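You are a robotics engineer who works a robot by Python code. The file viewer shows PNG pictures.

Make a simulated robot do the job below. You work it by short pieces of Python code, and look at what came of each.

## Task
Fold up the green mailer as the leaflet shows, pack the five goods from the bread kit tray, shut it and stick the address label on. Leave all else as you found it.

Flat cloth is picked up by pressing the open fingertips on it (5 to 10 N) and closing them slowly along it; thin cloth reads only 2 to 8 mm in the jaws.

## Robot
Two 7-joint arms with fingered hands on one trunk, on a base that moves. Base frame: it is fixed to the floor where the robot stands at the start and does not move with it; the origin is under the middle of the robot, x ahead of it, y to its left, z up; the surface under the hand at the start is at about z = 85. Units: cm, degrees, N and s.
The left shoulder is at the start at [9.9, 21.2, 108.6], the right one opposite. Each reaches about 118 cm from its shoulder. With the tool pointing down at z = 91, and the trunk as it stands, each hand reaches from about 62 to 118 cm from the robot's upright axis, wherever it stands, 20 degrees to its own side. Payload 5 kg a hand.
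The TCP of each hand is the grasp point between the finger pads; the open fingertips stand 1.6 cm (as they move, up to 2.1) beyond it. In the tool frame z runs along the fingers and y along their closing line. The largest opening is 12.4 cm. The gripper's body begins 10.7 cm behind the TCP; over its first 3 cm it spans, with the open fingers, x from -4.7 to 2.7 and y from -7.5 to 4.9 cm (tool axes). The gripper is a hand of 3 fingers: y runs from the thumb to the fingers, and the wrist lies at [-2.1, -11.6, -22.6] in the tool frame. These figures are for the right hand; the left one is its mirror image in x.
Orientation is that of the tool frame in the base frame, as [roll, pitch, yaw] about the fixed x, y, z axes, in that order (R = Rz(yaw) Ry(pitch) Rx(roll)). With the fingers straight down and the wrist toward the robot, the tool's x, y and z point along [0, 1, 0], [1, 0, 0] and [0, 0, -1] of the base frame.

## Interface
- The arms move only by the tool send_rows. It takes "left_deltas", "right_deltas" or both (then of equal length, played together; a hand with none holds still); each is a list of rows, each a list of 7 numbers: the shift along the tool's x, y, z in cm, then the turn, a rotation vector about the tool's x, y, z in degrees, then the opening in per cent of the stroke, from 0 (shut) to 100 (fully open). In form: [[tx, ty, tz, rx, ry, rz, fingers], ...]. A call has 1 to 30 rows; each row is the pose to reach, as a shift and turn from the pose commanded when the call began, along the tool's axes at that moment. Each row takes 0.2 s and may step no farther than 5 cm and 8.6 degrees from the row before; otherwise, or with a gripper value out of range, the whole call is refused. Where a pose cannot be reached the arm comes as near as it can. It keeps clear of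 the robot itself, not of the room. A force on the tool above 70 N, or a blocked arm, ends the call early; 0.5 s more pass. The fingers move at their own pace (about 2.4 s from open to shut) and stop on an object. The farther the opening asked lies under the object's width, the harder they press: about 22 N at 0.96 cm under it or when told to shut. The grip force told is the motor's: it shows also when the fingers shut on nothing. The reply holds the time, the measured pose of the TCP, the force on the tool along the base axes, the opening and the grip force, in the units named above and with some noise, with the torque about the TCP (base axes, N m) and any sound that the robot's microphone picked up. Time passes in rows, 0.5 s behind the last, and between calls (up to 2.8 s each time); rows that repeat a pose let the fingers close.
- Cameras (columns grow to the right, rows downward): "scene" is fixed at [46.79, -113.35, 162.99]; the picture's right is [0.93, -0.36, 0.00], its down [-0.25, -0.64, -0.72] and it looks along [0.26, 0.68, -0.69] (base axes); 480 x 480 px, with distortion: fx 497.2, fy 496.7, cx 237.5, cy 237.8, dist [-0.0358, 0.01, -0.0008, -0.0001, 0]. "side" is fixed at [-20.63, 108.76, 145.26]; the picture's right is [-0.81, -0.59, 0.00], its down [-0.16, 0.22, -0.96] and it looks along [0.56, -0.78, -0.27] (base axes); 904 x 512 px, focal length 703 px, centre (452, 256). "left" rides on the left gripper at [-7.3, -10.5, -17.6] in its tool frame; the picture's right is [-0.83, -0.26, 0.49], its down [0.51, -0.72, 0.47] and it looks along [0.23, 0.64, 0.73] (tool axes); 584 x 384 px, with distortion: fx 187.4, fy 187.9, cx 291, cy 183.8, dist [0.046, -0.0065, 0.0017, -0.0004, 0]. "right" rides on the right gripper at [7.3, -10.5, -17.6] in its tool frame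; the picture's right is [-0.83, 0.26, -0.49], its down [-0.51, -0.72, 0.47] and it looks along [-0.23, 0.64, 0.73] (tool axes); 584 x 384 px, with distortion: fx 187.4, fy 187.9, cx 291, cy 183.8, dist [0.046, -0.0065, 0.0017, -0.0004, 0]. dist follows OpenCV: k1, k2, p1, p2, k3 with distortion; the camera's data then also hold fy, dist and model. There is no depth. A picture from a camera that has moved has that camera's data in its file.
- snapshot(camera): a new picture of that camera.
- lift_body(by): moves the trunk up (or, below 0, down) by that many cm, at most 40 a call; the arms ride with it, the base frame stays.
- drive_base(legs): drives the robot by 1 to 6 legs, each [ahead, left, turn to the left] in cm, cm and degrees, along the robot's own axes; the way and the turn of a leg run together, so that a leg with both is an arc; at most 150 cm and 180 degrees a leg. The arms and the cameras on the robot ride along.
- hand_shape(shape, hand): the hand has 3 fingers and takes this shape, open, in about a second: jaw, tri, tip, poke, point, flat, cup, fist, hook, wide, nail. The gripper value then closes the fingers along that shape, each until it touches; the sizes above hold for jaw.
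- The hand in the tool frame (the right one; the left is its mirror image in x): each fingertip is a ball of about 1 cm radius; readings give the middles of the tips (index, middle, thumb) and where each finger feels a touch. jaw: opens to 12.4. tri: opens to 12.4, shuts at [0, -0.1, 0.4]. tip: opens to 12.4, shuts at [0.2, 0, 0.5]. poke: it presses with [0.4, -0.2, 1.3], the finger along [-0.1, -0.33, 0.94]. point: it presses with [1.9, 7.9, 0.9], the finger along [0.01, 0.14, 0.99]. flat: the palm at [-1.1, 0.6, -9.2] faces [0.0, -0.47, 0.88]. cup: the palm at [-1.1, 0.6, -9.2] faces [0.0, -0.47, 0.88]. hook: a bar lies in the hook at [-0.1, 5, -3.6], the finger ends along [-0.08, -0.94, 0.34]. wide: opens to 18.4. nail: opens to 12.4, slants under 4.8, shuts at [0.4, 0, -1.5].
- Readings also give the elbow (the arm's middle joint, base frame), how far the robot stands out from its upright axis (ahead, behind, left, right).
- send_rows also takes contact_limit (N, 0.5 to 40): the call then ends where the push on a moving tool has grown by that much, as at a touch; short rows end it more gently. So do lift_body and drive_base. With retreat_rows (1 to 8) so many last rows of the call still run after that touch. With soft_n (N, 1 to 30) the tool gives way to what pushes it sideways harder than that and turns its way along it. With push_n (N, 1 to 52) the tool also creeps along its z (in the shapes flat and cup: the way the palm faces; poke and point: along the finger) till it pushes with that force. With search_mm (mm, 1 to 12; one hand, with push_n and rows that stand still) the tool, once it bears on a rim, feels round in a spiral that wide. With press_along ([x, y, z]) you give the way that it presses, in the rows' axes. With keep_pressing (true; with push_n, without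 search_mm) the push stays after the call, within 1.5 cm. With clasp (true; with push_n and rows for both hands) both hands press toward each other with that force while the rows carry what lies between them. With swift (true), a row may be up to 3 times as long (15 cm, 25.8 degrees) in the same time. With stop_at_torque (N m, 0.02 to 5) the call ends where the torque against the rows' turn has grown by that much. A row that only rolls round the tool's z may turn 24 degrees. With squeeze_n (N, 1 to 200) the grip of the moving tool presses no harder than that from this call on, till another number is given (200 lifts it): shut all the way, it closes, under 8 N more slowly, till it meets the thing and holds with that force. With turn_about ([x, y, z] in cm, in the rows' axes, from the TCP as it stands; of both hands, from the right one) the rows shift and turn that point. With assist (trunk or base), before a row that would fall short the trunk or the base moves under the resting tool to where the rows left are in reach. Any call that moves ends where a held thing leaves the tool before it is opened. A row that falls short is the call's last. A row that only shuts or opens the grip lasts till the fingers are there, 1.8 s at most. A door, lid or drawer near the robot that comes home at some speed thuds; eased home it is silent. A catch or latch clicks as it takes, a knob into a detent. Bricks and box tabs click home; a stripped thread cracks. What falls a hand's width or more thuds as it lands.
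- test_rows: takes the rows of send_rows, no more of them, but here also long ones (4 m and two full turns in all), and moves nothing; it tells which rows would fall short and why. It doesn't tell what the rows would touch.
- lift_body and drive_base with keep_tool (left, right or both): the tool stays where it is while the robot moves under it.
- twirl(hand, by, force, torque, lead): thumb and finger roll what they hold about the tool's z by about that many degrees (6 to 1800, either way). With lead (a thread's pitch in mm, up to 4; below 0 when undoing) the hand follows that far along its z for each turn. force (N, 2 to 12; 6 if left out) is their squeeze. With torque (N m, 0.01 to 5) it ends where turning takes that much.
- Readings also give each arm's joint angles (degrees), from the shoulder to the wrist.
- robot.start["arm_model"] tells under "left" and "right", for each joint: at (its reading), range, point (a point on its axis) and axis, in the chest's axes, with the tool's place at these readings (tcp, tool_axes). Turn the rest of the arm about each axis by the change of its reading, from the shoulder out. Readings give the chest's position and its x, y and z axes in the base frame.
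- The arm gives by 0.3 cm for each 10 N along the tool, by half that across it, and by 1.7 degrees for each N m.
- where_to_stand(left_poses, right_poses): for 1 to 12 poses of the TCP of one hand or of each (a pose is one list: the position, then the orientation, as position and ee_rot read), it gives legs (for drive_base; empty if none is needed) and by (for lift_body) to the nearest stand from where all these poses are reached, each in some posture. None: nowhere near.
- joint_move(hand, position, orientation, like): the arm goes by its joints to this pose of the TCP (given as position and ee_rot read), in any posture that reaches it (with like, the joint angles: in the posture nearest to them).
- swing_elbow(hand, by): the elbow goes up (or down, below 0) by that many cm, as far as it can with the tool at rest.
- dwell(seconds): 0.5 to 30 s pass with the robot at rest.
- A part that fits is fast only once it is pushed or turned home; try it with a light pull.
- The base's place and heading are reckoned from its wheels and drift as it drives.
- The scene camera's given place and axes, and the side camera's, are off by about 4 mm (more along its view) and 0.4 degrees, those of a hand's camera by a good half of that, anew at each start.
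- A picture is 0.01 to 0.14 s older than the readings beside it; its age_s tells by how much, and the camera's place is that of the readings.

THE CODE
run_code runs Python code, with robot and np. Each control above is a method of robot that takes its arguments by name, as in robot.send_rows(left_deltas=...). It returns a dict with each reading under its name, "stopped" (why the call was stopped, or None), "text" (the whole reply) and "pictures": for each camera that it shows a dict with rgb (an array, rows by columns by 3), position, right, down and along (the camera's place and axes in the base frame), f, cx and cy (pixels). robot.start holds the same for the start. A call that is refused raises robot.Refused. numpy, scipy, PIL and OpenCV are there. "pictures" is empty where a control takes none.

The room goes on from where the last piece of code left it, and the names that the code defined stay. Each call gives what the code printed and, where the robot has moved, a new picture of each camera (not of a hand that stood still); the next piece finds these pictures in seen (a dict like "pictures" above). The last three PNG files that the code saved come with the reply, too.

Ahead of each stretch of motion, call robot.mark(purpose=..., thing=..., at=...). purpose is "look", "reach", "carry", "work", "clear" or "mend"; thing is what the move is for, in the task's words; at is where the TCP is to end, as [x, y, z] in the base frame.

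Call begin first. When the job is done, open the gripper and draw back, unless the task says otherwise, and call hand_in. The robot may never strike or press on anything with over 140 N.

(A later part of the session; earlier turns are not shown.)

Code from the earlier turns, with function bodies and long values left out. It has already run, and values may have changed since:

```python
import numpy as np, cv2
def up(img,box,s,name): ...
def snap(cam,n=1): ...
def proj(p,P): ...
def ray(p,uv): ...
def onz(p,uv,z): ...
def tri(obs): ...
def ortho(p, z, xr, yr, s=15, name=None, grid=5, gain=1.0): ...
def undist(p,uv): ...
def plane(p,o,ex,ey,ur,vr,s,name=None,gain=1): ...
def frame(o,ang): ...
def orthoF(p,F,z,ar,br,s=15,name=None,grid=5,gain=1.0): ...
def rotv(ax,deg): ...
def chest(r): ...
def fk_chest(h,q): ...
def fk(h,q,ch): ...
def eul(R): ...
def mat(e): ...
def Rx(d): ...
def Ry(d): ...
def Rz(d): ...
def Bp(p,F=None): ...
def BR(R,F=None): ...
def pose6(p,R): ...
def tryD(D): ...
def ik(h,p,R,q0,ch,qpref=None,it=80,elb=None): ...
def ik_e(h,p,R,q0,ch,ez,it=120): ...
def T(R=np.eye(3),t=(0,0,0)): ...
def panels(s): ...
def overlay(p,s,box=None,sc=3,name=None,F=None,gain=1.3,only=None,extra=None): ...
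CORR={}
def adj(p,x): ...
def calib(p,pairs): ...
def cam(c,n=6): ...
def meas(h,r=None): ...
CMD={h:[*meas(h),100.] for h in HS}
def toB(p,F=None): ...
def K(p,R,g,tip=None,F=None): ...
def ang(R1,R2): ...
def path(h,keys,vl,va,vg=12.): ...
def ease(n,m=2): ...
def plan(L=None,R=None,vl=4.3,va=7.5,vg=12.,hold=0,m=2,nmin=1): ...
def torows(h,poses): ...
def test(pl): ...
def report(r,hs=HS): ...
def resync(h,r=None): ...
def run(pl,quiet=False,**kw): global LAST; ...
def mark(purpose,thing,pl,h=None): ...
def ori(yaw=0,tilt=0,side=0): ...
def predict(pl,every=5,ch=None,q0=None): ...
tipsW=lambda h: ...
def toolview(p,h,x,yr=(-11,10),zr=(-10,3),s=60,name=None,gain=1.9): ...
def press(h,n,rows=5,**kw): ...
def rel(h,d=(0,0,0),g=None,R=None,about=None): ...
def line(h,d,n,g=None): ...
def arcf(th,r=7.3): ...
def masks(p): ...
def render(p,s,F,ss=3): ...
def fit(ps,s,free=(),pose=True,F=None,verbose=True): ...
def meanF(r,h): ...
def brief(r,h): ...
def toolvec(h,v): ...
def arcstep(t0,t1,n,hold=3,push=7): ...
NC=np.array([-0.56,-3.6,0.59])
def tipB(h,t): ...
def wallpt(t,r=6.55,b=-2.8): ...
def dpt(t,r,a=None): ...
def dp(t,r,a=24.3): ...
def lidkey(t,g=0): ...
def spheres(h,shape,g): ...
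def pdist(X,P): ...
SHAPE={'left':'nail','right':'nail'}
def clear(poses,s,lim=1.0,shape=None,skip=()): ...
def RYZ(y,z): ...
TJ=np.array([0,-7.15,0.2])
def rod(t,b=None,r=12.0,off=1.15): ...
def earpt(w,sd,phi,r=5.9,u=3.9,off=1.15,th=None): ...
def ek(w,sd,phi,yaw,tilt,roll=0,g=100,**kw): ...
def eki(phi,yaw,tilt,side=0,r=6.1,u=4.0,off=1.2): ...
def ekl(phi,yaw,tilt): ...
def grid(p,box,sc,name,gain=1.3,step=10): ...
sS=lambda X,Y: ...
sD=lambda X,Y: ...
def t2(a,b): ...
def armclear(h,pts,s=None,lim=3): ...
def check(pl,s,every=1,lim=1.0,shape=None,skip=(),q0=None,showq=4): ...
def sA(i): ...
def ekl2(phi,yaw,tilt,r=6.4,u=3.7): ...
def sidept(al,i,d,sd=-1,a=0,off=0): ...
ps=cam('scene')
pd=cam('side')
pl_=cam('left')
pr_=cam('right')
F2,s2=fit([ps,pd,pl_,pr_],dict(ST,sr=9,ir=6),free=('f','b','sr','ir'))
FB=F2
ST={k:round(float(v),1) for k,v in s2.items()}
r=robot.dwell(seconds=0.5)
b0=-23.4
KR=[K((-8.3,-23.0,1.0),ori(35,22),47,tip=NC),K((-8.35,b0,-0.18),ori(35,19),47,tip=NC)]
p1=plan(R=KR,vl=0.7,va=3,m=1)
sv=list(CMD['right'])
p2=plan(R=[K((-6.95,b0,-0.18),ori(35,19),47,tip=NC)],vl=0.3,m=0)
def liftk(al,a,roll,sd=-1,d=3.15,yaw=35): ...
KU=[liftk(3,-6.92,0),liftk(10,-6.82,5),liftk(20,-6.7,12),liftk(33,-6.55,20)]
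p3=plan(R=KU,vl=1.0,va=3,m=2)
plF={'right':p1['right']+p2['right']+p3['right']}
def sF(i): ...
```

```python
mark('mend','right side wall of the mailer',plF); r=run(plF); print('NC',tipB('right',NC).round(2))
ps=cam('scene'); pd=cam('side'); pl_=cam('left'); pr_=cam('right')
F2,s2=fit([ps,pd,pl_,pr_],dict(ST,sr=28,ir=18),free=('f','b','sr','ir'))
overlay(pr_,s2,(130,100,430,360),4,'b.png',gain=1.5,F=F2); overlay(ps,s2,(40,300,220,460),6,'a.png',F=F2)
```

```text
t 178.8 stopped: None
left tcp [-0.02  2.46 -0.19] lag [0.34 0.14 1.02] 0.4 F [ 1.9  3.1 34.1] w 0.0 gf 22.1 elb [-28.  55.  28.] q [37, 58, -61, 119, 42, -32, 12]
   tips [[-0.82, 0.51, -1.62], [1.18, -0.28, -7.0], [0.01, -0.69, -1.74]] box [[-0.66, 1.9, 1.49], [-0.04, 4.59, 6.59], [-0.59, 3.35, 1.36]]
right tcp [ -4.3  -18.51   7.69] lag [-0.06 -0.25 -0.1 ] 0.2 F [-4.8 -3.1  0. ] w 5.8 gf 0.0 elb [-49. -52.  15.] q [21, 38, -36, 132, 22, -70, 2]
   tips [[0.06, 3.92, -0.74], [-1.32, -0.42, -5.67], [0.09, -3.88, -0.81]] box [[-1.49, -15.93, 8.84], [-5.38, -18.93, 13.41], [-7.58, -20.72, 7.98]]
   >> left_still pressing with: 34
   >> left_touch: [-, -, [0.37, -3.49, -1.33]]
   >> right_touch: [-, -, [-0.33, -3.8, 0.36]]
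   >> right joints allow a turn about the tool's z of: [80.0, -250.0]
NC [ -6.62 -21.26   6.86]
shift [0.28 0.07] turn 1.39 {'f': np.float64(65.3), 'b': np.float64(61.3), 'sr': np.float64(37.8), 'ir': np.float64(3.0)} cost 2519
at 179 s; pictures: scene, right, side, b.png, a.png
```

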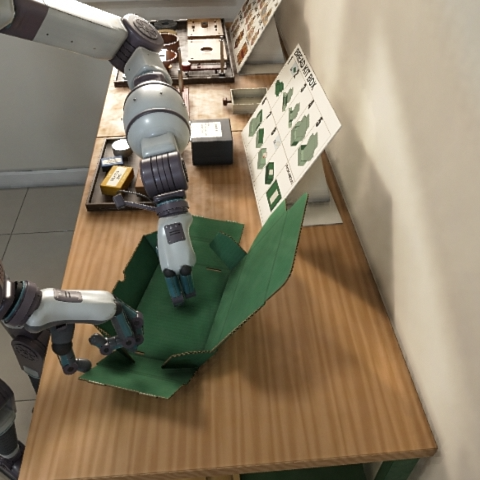

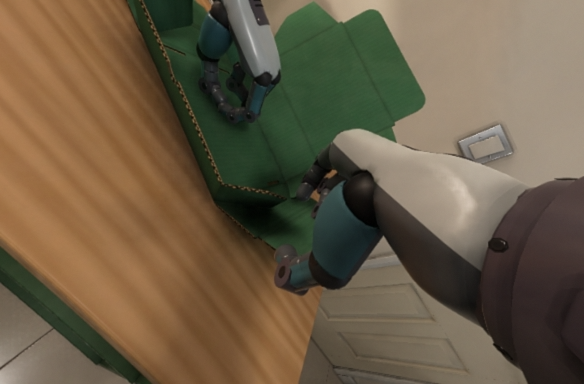

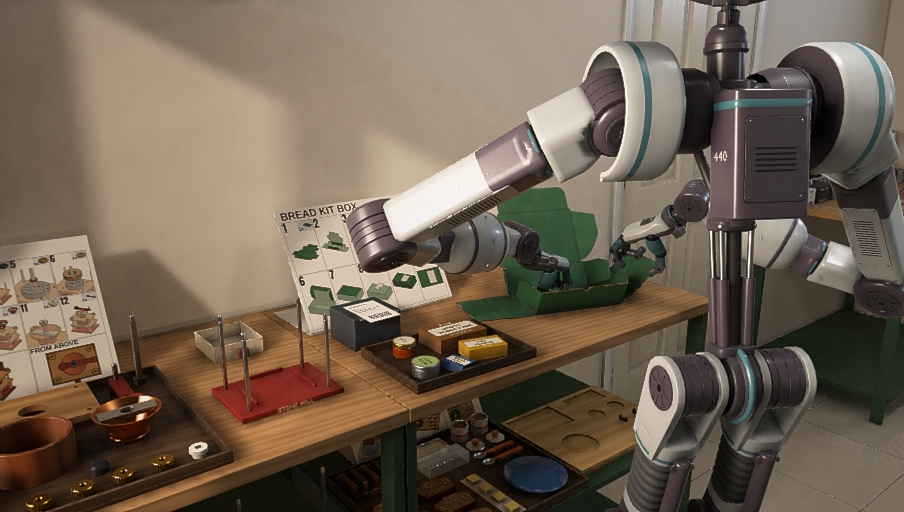

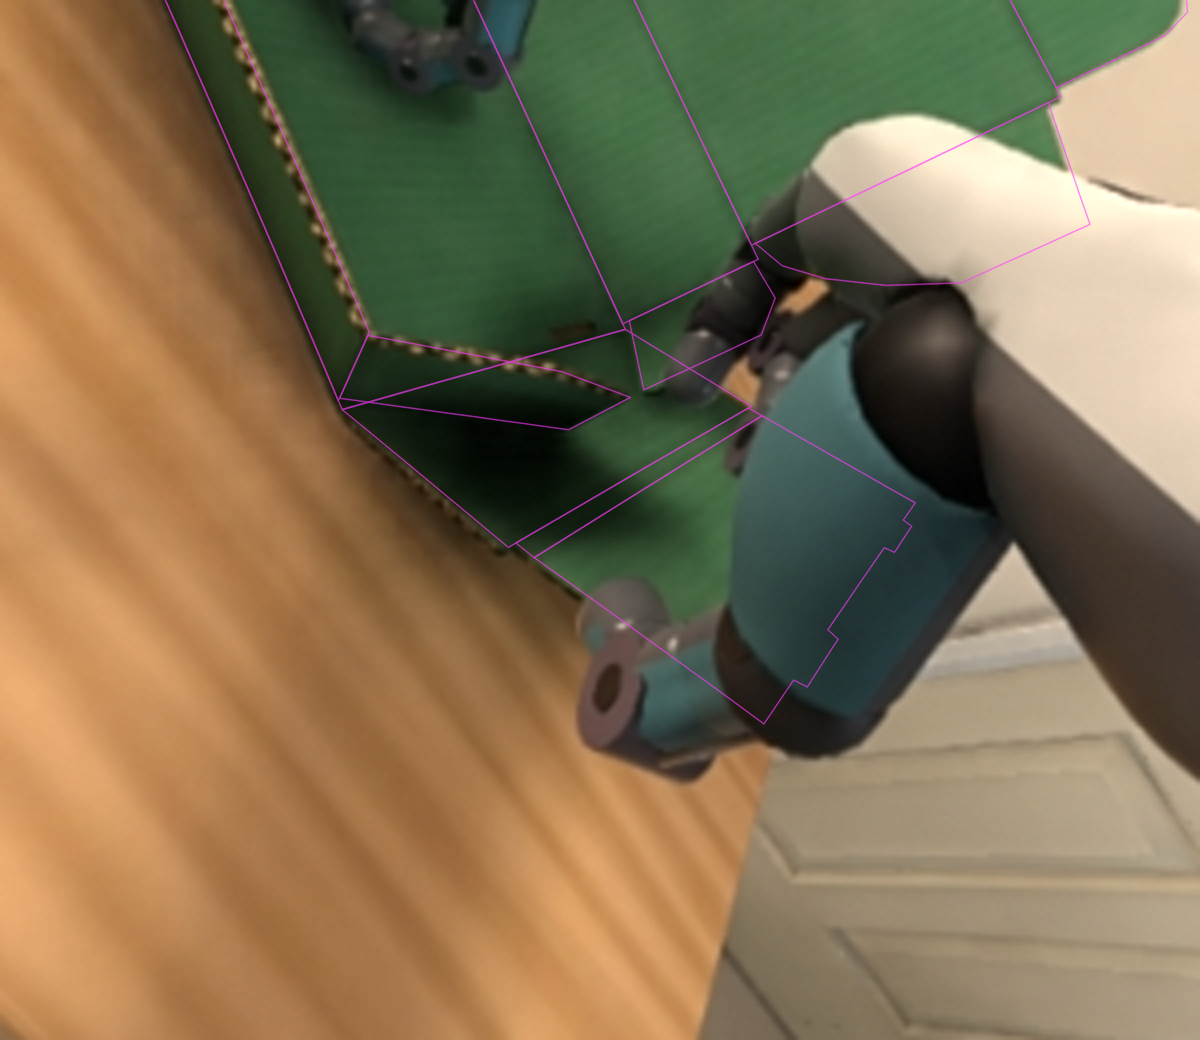

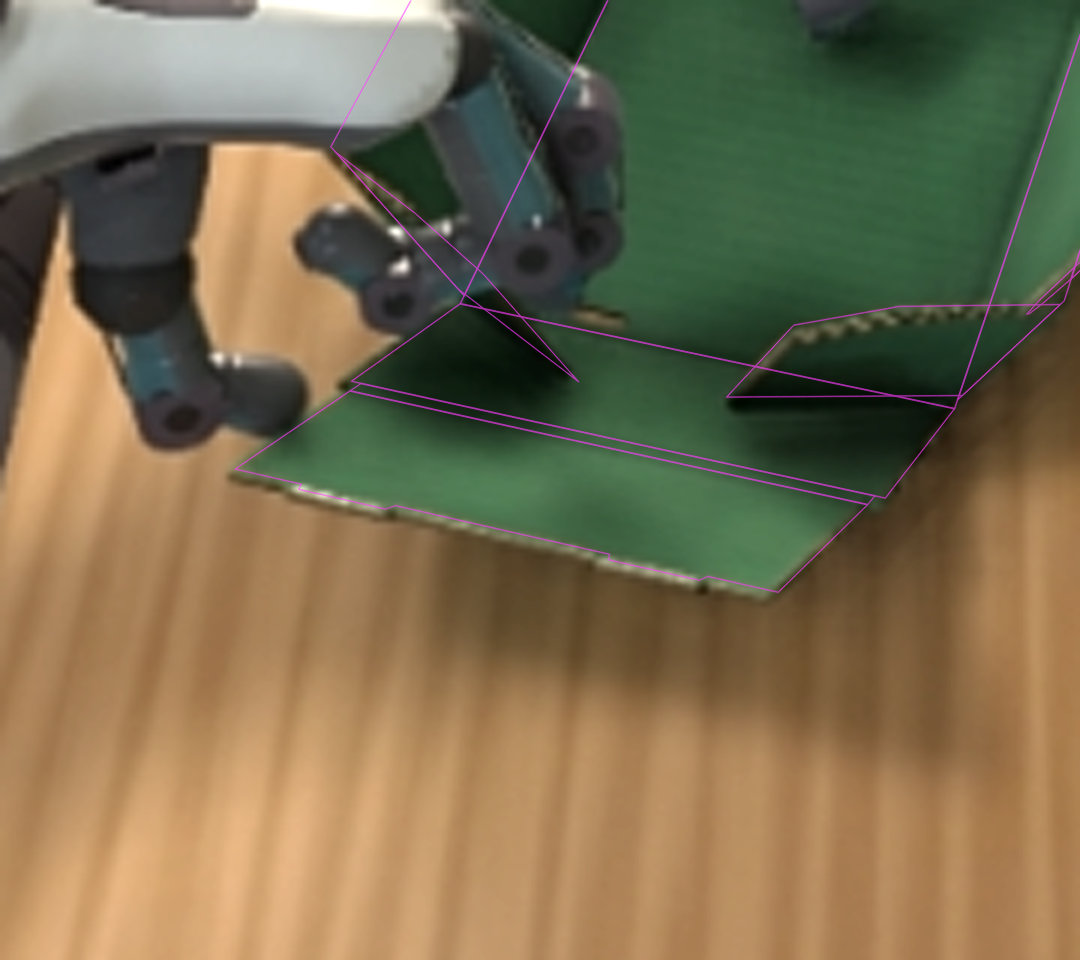

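```python
FB=F2; ST={k:round(float(v),1) for k,v in s2.items()}
def TH_(g): return np.array([0,-(1.05+6.1*g/100),.3])
def KT(w,z,T,g,sd=-1,a=-1.5,yaw=85): return K((a,sd*(12.2-w),z),ori(-sd*yaw,T),g,tip=TH_(g))
def outpt(al,r,off=1.15): 
    t=np.radians(al); return (-r*np.cos(t)-off*np.sin(t), .15+r*np.sin(t)-off*np.cos(t))
K1=[rel('right',(-1.2,-0.3,-0.2),g=50),K((-9.5,-26,7.5),ori(55,35),75,tip=TH_(75)),K((-5,-30.5,5.5),ori(80,52),100,tip=TJ)]
pl1=plan(R=K1,vl=3,va=7,vg=8,m=1)
q=check(pl1,lambda i:dict(ST,sr=38 if i<1 else 17),lim=1.5,showq=3)
sv=list(CMD['right']); CMD['right']=list(pl1['right'][-1])
K2=[KT(-16.8,2.4,58,100,a=-2.5),KT(-12.5,1.8,58,100),KT(*outpt(33,8.8),57,100),KT(*outpt(55,6.4),55,100),KT(*outpt(90,6.2),55,100),KT(*outpt(108,6.2),56,100),KT(*outpt(124,6.2),58,100)]
pl2=plan(R=K2,vl=2.0,va=6,vg=8,m=1)
def s2f(i):
    p,R,g=pl2['right'][i]; t=toB(p+R@TH_(g)); w,z=t[1]+12.2,t[2]-.15; al=np.degrees(np.arctan2(z,-w)+np.arcsin(1.15/np.hypot(w,z))); al=max(al,17)
    e=90+np.degrees(np.arctan(np.tan(np.radians(al-90))/.45)) if al>45 else 0
    return dict(ST,sr=al,fr=max(60,e),br=max(62,e))
check(pl2,s2f,lim=1.5,shape={'left':'nail','right':'jaw'},q0=q,showq=3)
CMD['right']=sv
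```

```text
0  r[ -6.2 -18.6   7.6] g50  q[20, 39, -36, 133, 21, -69, 2] elb[-52. -51.  14.] | r.idxtip/fr:0.2 r.thtip/ir:1.1
1  r[ -6.6 -19.5   8.1] g58  | r.idxtip/fr:0.8
2  r[ -6.8 -20.1   8.9] g61  | 
3  r[ -6.9 -20.6   9.5] g65  q[16, 51, -30, 130, 47, -43, -8] elb[-56. -59.  21.] | 
4  r[ -6.9 -21.1  10.1] g67  | 
5  r[ -6.9 -21.6  10.6] g71  | 
6  r[ -7.  -22.3  11. ] g75  q[18, 60, -34, 121, 105, -27, -56] elb[-57. -63.  27.] | 
7  r[ -6.8 -23.1  11.1] g80  | 
8  r[ -6.3 -24.   11.2] g85  | 
9  r[ -5.6 -24.9  11.2] g91  q[18, 49, -24, 104, 131, -56, -85] elb[-55. -58.  20.] | 
10  r[ -4.7 -25.8  11.3] g97  | 
11  r[ -4.3 -26.3  11.3] g100  q[24, 45, -25, 94, 136, -70, -90] elb[-50. -56.  19.] | 
0  r[ -3.7 -26.3  10.5] g100  q[25, 43, -26, 91, 137, -73, -92] elb[-49. -55.  18.] | 
1  r[ -2.6 -25.8   9.1] g100  | 
2  r[ -1.7 -24.5   8.3] g100  | r.thtip/table:1.1
3  r[ -1.3 -22.7   8.1] g100  q[29, 36, -29, 83, 137, -78, -95] elb[-45. -52.  16.] | r.th1/ir:1.2 r.thtip/table:0.9
4  r[ -1.2 -20.9   8. ] g100  | r.th2/ir:0.1 r.thtip/table:0.8
5  r[ -1.2 -19.2   8.7] g100  | r.th2/ir:-1.0
6  r[ -1.2 -17.6   9.7] g100  q[29, 35, -30, 88, 134, -72, -92] elb[-45. -51.  15.] | r.thtip/sr:1.3 r.thtip/tr:0.7 r.th2/ir:-0.9
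7  r[ -1.2 -15.9  10.3] g100  | r.thtip/sr:0.3 r.thtip/tr:0.0 r.th2/ir:-0.4
8  r[ -1.2 -14.   10.6] g100  | r.thtip/fr:1.3 r.thtip/sr:-0.0 r.thtip/tr:0.0 r.th3/ir:0.0
9  r[ -1.2 -12.3  11. ] g100  q[30, 34, -34, 93, 130, -66, -87] elb[-44. -50.  15.] | r.thtip/fr:0.3 r.thtip/sr:-0.0 r.th1/tr:0.4 r.th1/ir:0.7
10  r[ -1.2 -10.7  12. ] g100  | r.thtip/fr:0.3 r.thtip/sr:-0.0 r.thtip/tr:0.5 r.th1/ir:1.0
11  r[-1.2 -8.9 12.4] g100  | r.thtip/sr:0.0 r.thtip/tr:0.5 r.thtip/ir:1.0
12  r[-1.2 -7.  12.4] g100  q[30, 31, -35, 96, 128, -62, -85] elb[-43. -48.  14.] | r.thtip/sr:0.0 r.thtip/tr:0.4 r.thtip/ir:1.0
13  r[-1.2 -6.2 12.2] g100  q[30, 30, -35, 95, 129, -62, -87] elb[-43. -47.  13.] | r.thtip/sr:0.0 r.thtip/tr:0.5 r.thtip/ir:1.0
at 179 s; pictures: none, as the robot has not moved
```

```python
K1=[rel('right',(-1.2,-0.5,0.5),g=50),K((-9.5,-26,7.7),ori(55,35),75,tip=TH_(75)),K((-4.5,-30.3,4.5),ori(81,54),100,tip=TJ)]
pl1=plan(R=K1,vl=3,va=7,vg=8,m=1)
mark('reach','right side wall of the mailer',pl1); r=run(pl1,quiet=True)
r=robot.hand_shape(shape='jaw',hand='right'); LAST=r; SHAPE['right']='jaw'; report(r)
ps=cam('scene'); pd=cam('side'); pl_=cam('left'); pr_=cam('right')
F2,s2=fit([ps,pd,pl_,pr_],dict(ST,sr=17,ir=2),free=('f','b','sr','ir','fr'))
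overlay(pr_,s2,(130,100,430,360),4,'b.png',gain=1.5,F=F2); overlay(ps,s2,(40,300,220,460),6,'a.png',F=F2)
```

```text
t 183.9 stopped: None
left tcp [-0.27  2.43 -0.19] lag [0.32 0.17 1.02] 0.3 F [-0.5  2.8 33.2] w 0.0 gf 21.9 elb [-27.  56.  28.] q [37, 58, -61, 119, 42, -32, 12]
   tips [[-0.98, 0.47, -1.63], [1.18, -0.28, -7.0], [0.01, -0.69, -1.74]] box [[-1.08, 1.84, 1.49], [-0.24, 4.55, 6.59], [-0.81, 3.34, 1.36]]
right tcp [ -3.76 -26.39  10.48] lag [ 0.11 -0.08  0.08] 0.3 F [ 0.2 -0.5 -0.2] w 12.2 gf 0.0 elb [-50. -53.  16.] q [23, 40, -21, 90, 133, -75, -90]
   tips [[0.79, 6.98, 0.42], [-1.52, 6.79, 0.58], [0.01, -7.34, 0.19]] box [[-3.88, -21.88, 15.88], [-1.6, -22.21, 15.64], [-4.38, -30.5, 4.43]]
   >> left_still pressing with: 34
   >> left_touch: [-, -, [0.4, -3.43, -1.34]]
shift [-0.15 -0.04] turn 0.1 {'f': np.float64(66.6), 'b': np.float64(61.1), 'sr': np.float64(10.6), 'ir': np.float64(3.2), 'fr': np.float64(59.1)} cost 1927
at 184 s; pictures: scene, right, side, b.png, a.png
```

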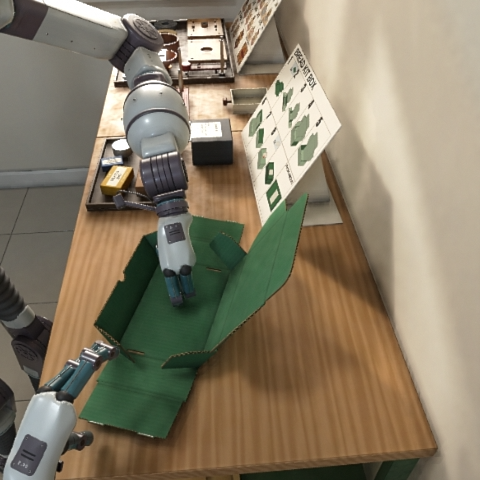

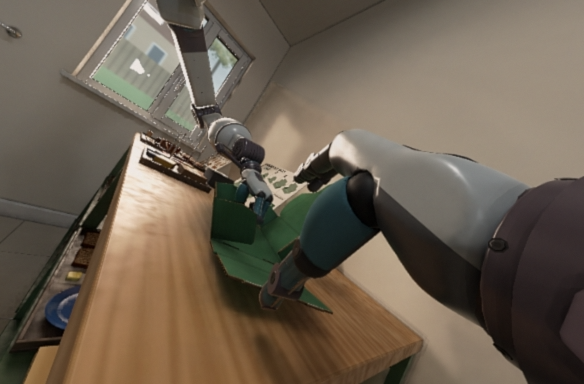

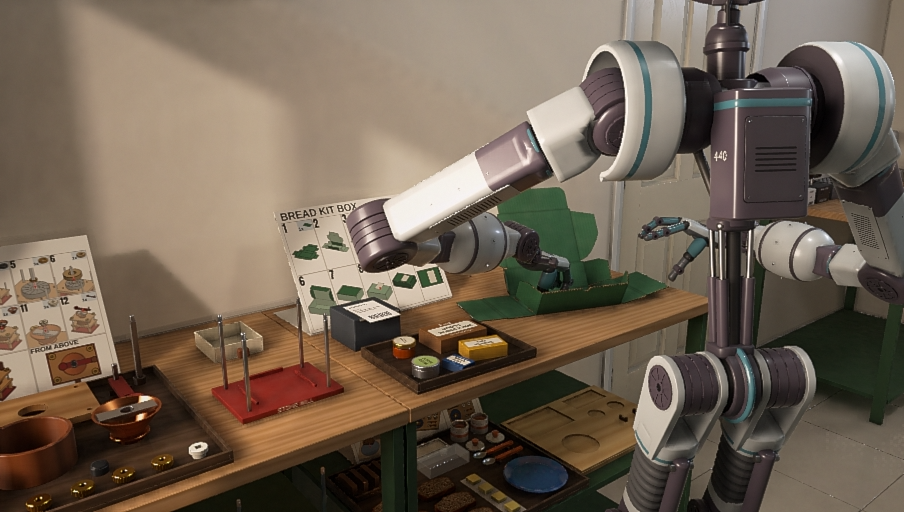

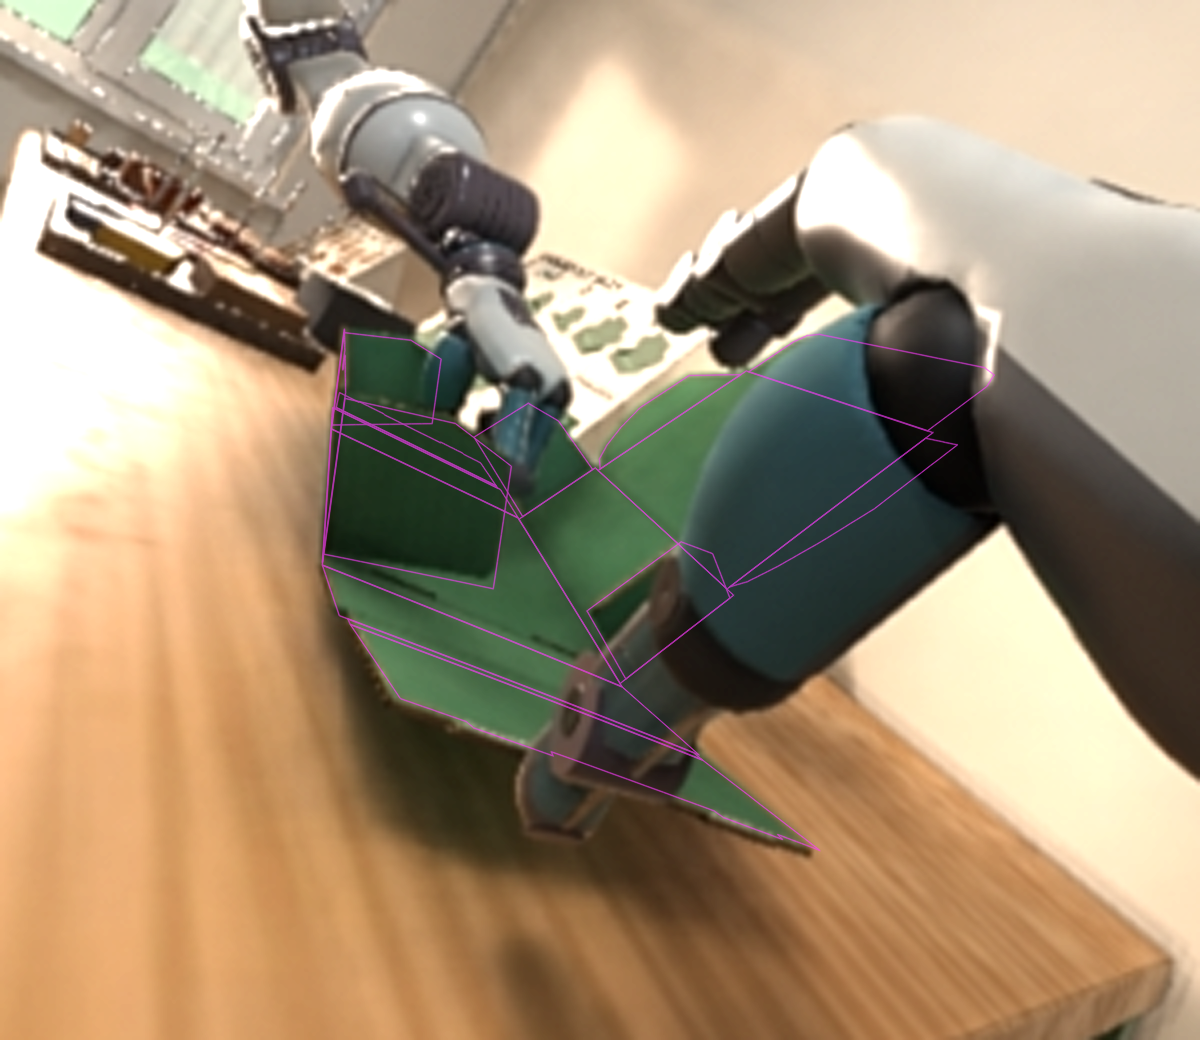

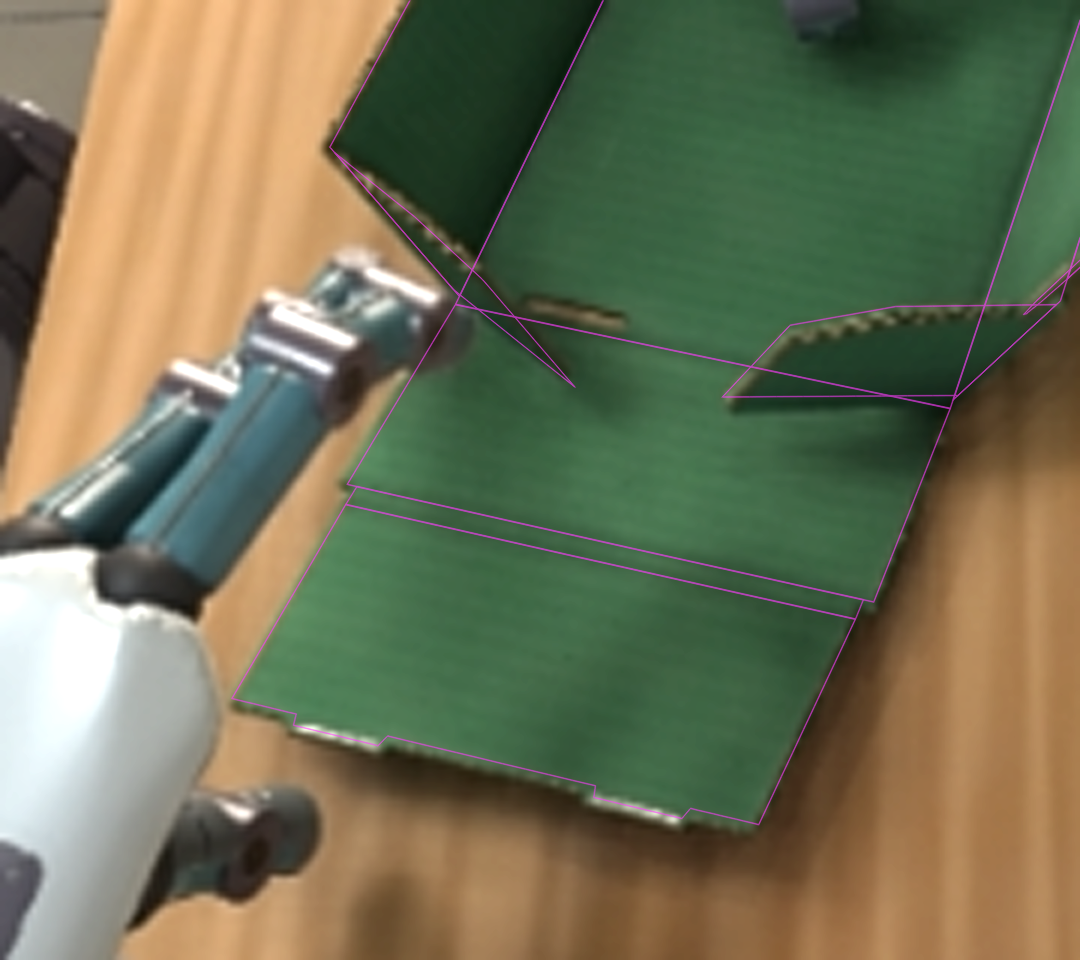

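```python
FB=F2; ST={k:round(float(v),1) for k,v in s2.items()}
K2=[KT(-17.0,1.9,58,100,a=-2.3),KT(-14.0,1.55,58,100),KT(-11.5,2.6,58,100),KT(*outpt(36,9.0),57,100),KT(*outpt(56,6.4),55,100),KT(*outpt(90,6.2),55,100),KT(*outpt(108,6.2),56,100),KT(*outpt(128,6.2),58,100)]
pl2=plan(R=K2,vl=1.6,va=6,vg=8,m=1,hold=1)
def s2f(i):
    p,R,g=pl2['right'][i]; t=toB(p+R@TH_(g)); w,z=t[1]+12.2,t[2]-.15; al=np.degrees(np.arctan2(z,-w)+np.arcsin(1.15/np.hypot(w,z))); al=max(al,10.6) if w>-15 else 10.6
    e=90+np.degrees(np.arctan(np.tan(np.radians(al-90))/.45)) if al>45 else 0
    return dict(ST,sr=al,fr=max(60,e),br=max(62,e))
check(pl2,s2f,lim=1.2,showq=6,every=2)
mark('work','right side wall of the mailer',pl2); r=run(pl2)
ps=cam('scene'); pd=cam('side'); pl_=cam('left'); pr_=cam('right')
F2,s2=fit([ps,pd,pl_,pr_],dict(ST,sr=126,ir=2,fr=145,br=148),free=('f','b','sr','ir'))
overlay(pl_,s2,(200,20,480,300),4,'b.png',gain=1.9,F=F2); overlay(ps,s2,(60,230,260,430),6,'a.png',F=F2)
```

```text
0  r[ -3.3 -26.2   9.8] g100  q[24, 39, -22, 88, 133, -77, -91] elb[-49. -53.  16.] | 
2  r[ -1.6 -25.    7.9] g100  | r.thtip/ir:1.0 r.thtip/table:0.7
4  r[ -1.2 -22.    7.9] g100  | r.th1/ir:-0.3 r.thtip/table:0.7
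6  r[ -1.2 -19.3   9.3] g100  q[27, 33, -26, 86, 132, -77, -91] elb[-45. -49.  14.] | r.th2/ir:-0.8
8  r[ -1.2 -16.7  10.7] g100  | r.thtip/sr:1.0 r.thtip/tr:0.4 r.th2/ir:-0.2
10  r[ -1.2 -13.6  10.8] g100  | r.thtip/fr:1.0 r.thtip/sr:-0.0 r.thtip/tr:0.0 r.th1/ir:0.3
12  r[ -1.2 -10.9  11.8] g100  q[29, 31, -30, 94, 125, -68, -84] elb[-44. -47.  13.] | r.th1/fr:0.4 r.thtip/sr:-0.0 r.thtip/tr:0.5 r.th1/ir:1.0
14  r[-1.2 -8.  12.5] g100  | r.thtip/sr:0.0 r.thtip/tr:0.5 r.thtip/ir:1.0
16  r[-1.2 -5.8 12. ] g100  | r.thtip/sr:0.0 r.thtip/tr:0.5 r.thtip/ir:1.0
17  r[-1.2 -5.8 12. ] g100  q[28, 27, -32, 94, 125, -65, -85] elb[-44. -44.  12.] | r.thtip/sr:0.0 r.thtip/tr:0.5 r.thtip/ir:1.0
t 188.2 stopped: None
left tcp [-0.13  2.46 -0.19] lag [0.3  0.15 1.02] 0.4 F [ 0.2  4.9 33.7] w 0.0 gf 22.2 elb [-27.  56.  28.] q [37, 58, -61, 119, 42, -32, 12]
   tips [[-0.98, 0.47, -1.63], [1.18, -0.28, -7.0], [0.01, -0.69, -1.74]] box [[-0.94, 1.87, 1.49], [-0.09, 4.59, 6.59], [-0.67, 3.37, 1.36]]
right tcp [-1.31 -6.1  12.18] lag [-0.12 -0.33  0.21] 1.1 F [ 0.2 -9.   1.4] w 11.4 gf 0.0 elb [-43. -45.  12.] q [28, 27, -32, 95, 124, -65, -84]
   tips [[0.91, 7.13, 0.39], [-1.61, 7.21, 0.53], [-0.08, -7.17, 0.14]] box [[-1.9, -1.83, 17.94], [0.62, -1.87, 17.94], [-1.51, -9.88, 6.09]]
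   >> left_still pressing with: 34
   >> left_touch: [-, -, [0.42, -3.39, -1.29]]
   >> right_touch: [-, -, [0.34, -7.9, 0.96]]
   >> right joints allow a turn about the tool's z of: [50.0, -120.0]
shift [0.03 0.04] turn -0.04 {'f': np.float64(48.5), 'b': np.float64(45.1), 'sr': np.float64(120.3), 'ir': np.float64(5.1)} cost 3503
at 189 s; pictures: scene, right, side, b.png, a.png
```

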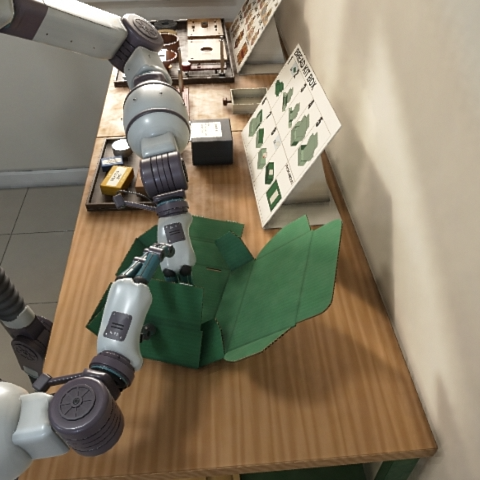

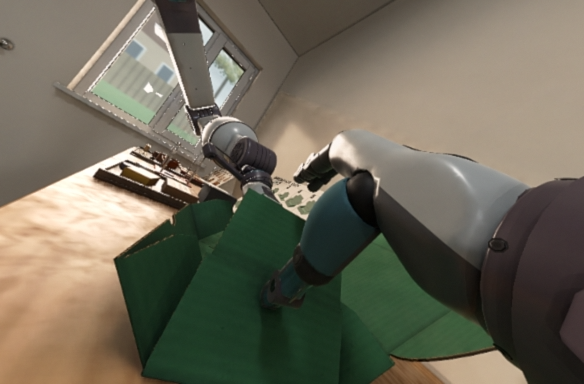

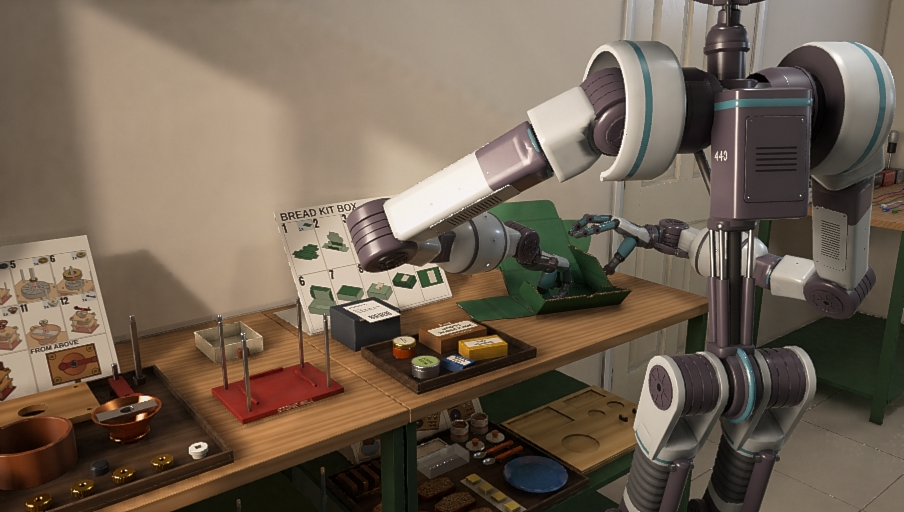

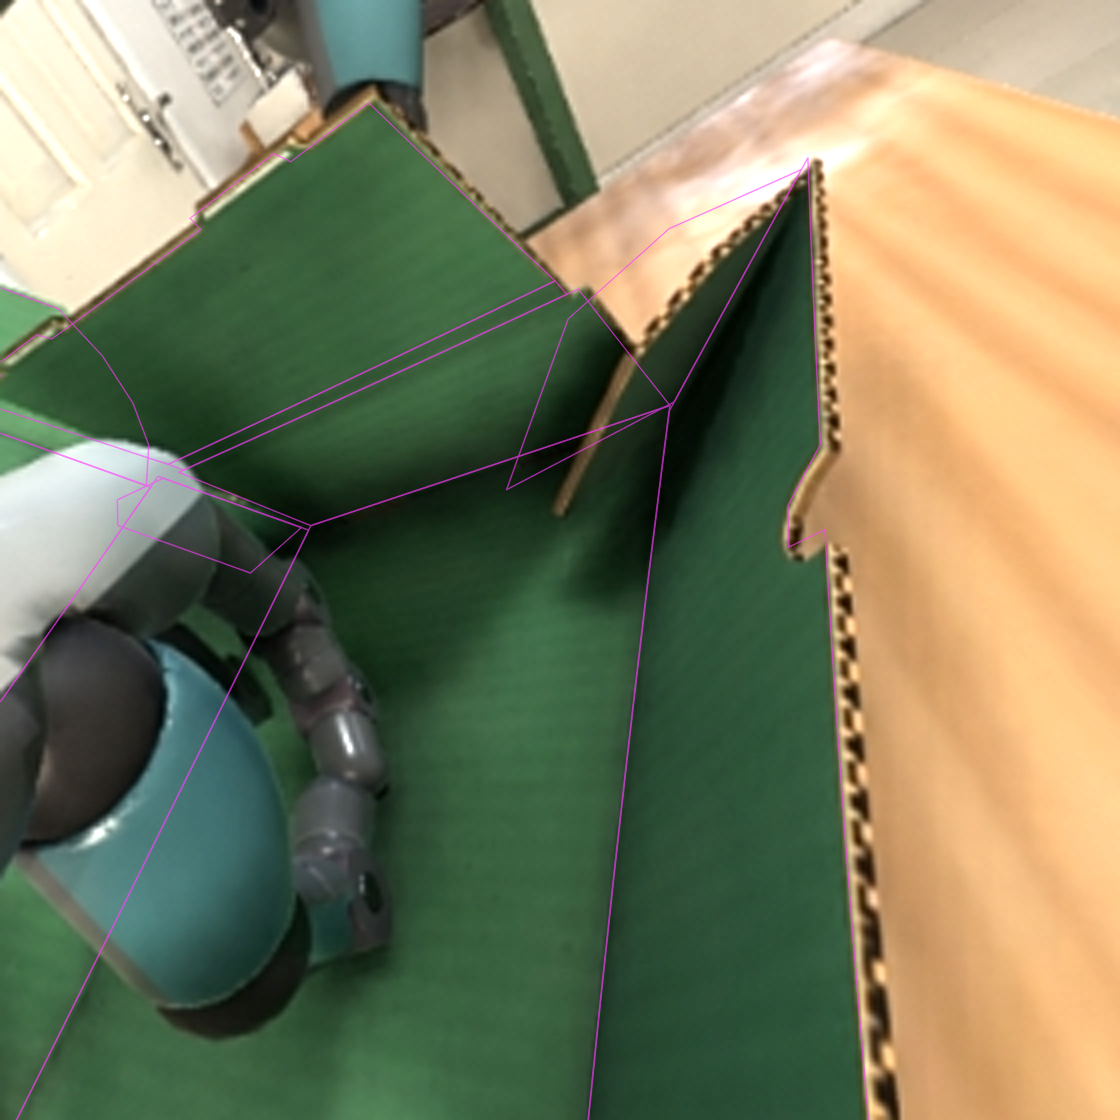

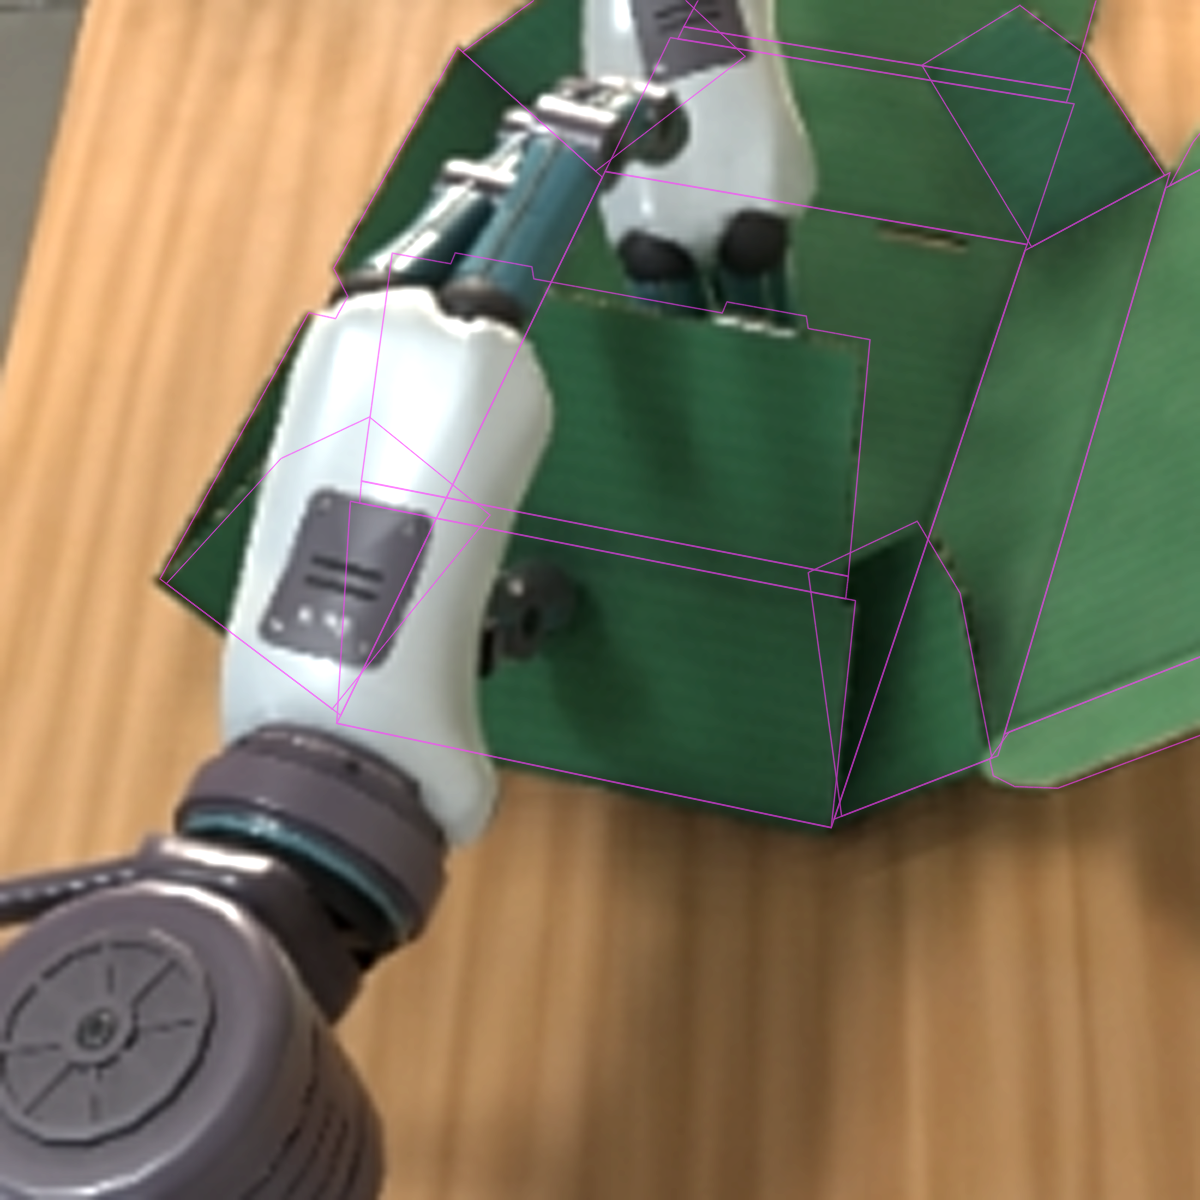

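```python
FB=F2; ST={k:round(float(v),1) for k,v in s2.items()}
def fingpt(al,i,d,off=1.15):
    p=sidept(al,i,d,-1,0,off); return (p[1]+12.2,p[2])
def KTF(t,f,sd=-1,a=-1.3,yaw=85):
    v=np.subtract(f,t); T=np.degrees(np.arctan2(v[1],v[0])); g=float(np.clip((np.hypot(*v)-2.1)/12.25*100,0,100)); return KT(t[0],t[1],T,g,sd,a,yaw),T,g
t0=toB(CMD['right'][0]+CMD['right'][1]@TH_(100)); print(t0)
K3=[KT(2.3,6.1,63,62),KT(1.9,6.1,62,48)]
for al,i in [(105,33),(88,62)]:
    k,T_,g_=KTF(outpt(al,6.1),fingpt(al,i,5.0)); print(al,i,round(T_),round(g_)); K3.append(k)
pl3=plan(R=K3,vl=1.5,va=5,vg=8,m=1,hold=1)
check(pl3,dict(ST,sr=120,ir=5),lim=1.2,showq=4,skip=('sr','tr','fr','br'))
```

```text
[-1.52455216 -9.32988233  5.74367737]
105 33 50 43
88 62 46 44
0  r[-1.2 -6.1 11.9] g96  q[27, 26, -31, 94, 125, -65, -86] elb[-44. -44.  12.] | r.thtip/ir:0.6
1  r[-1.3 -6.5 11.6] g88  | r.thtip/ir:0.6
2  r[-1.3 -7.  11.3] g80  | r.thtip/ir:0.6
3  r[-1.3 -7.4 11. ] g72  | r.thtip/ir:0.7
4  r[-1.3 -7.9 10.6] g64  q[26, 25, -29, 91, 129, -69, -90] elb[-45. -44.  11.] | r.thtip/ir:0.8
5  r[-1.3 -8.3 10.2] g56  | r.idxtip/ir:0.9
6  r[-1.4 -8.7  9.8] g48  | r.idxtip/ir:0.9
7  r[-1.2 -9.1  9.6] g45  | r.idxtip/ir:0.7
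8  r[-1.1 -9.4  9.4] g44  q[29, 30, -32, 94, 122, -66, -84] elb[-44. -47.  13.] | r.idxtip/ir:0.6
9  r[ -1.1 -10.5   9.2] g44  | r.idxtip/ir:1.1
10  r[ -1.1 -11.2   9.1] g44  | 
11  r[ -1.1 -11.2   9.1] g44  q[31, 33, -34, 96, 119, -65, -80] elb[-43. -49.  15.] |
at 189 s; pictures: none, as the robot has not moved
```

```python
pl3=plan(R=K3,vl=1.3,va=4,vg=7,m=1,hold=1)
mark('work','right side wall of the mailer',pl3); r=run(pl3)
ps=cam('scene'); pd=cam('side'); pl_=cam('left'); pr_=cam('right')
F2,s2=fit([ps,pd,pl_,pr_],dict(ST,sr=88,ir=60,fr=100,br=100,f=56,b=52),free=('f','b','sr','ir','fr','br'))
overlay(pl_,s2,(200,20,480,300),4,'b.png',gain=1.9,F=F2); overlay(ps,s2,(60,230,260,430),6,'a.png',F=F2); overlay(pr_,s2,(80,120,440,384),3,'c.png',gain=2.2,F=F2)
```

```text
t 191.7 stopped: None
left tcp [-0.17  2.42 -0.2 ] lag [0.3  0.15 1.01] 0.3 F [-1.1  2.7 33.2] w 0.0 gf 22.4 elb [-27.  56.  28.] q [37, 58, -61, 119, 42, -32, 12]
   tips [[-0.98, 0.47, -1.63], [1.18, -0.28, -7.0], [-0.02, -0.56, -1.85]] box [[-0.98, 1.82, 1.48], [-0.14, 4.54, 6.58], [-0.69, 3.22, 1.48]]
right tcp [ -1.16 -11.4    9.2 ] lag [-0.07 -0.21  0.09] 0.3 F [-0.7 -1.3  0. ] w 5.35 gf 0.0 elb [-43. -49.  15.] q [31, 33, -34, 96, 119, -65, -81]
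   tips [[0.92, 3.74, 0.56], [-1.59, 3.65, 0.49], [0.0, -3.86, 0.37]] box [[-1.83, -8.35, 11.51], [0.66, -8.67, 11.5], [-1.36, -13.8, 6.16]]
   >> left_still pressing with: 34
   >> left_touch: [-, -, [0.34, -3.47, -1.36]]
   >> right_touch: [[1.43, 4.05, 1.69], -, -]
   >> right joints allow a turn about the tool's z of: [50.0, -120.0]
shift [ 0.06 -0.02] turn 0.12 {'f': np.float64(46.4), 'b': np.float64(43.3), 'sr': np.float64(109.1), 'ir': np.float64(18.6), 'fr': np.float64(130.8), 'br': np.float64(122.7)} cost 4061
at 192 s; pictures: scene, right, side, b.png, a.png, c.png
```

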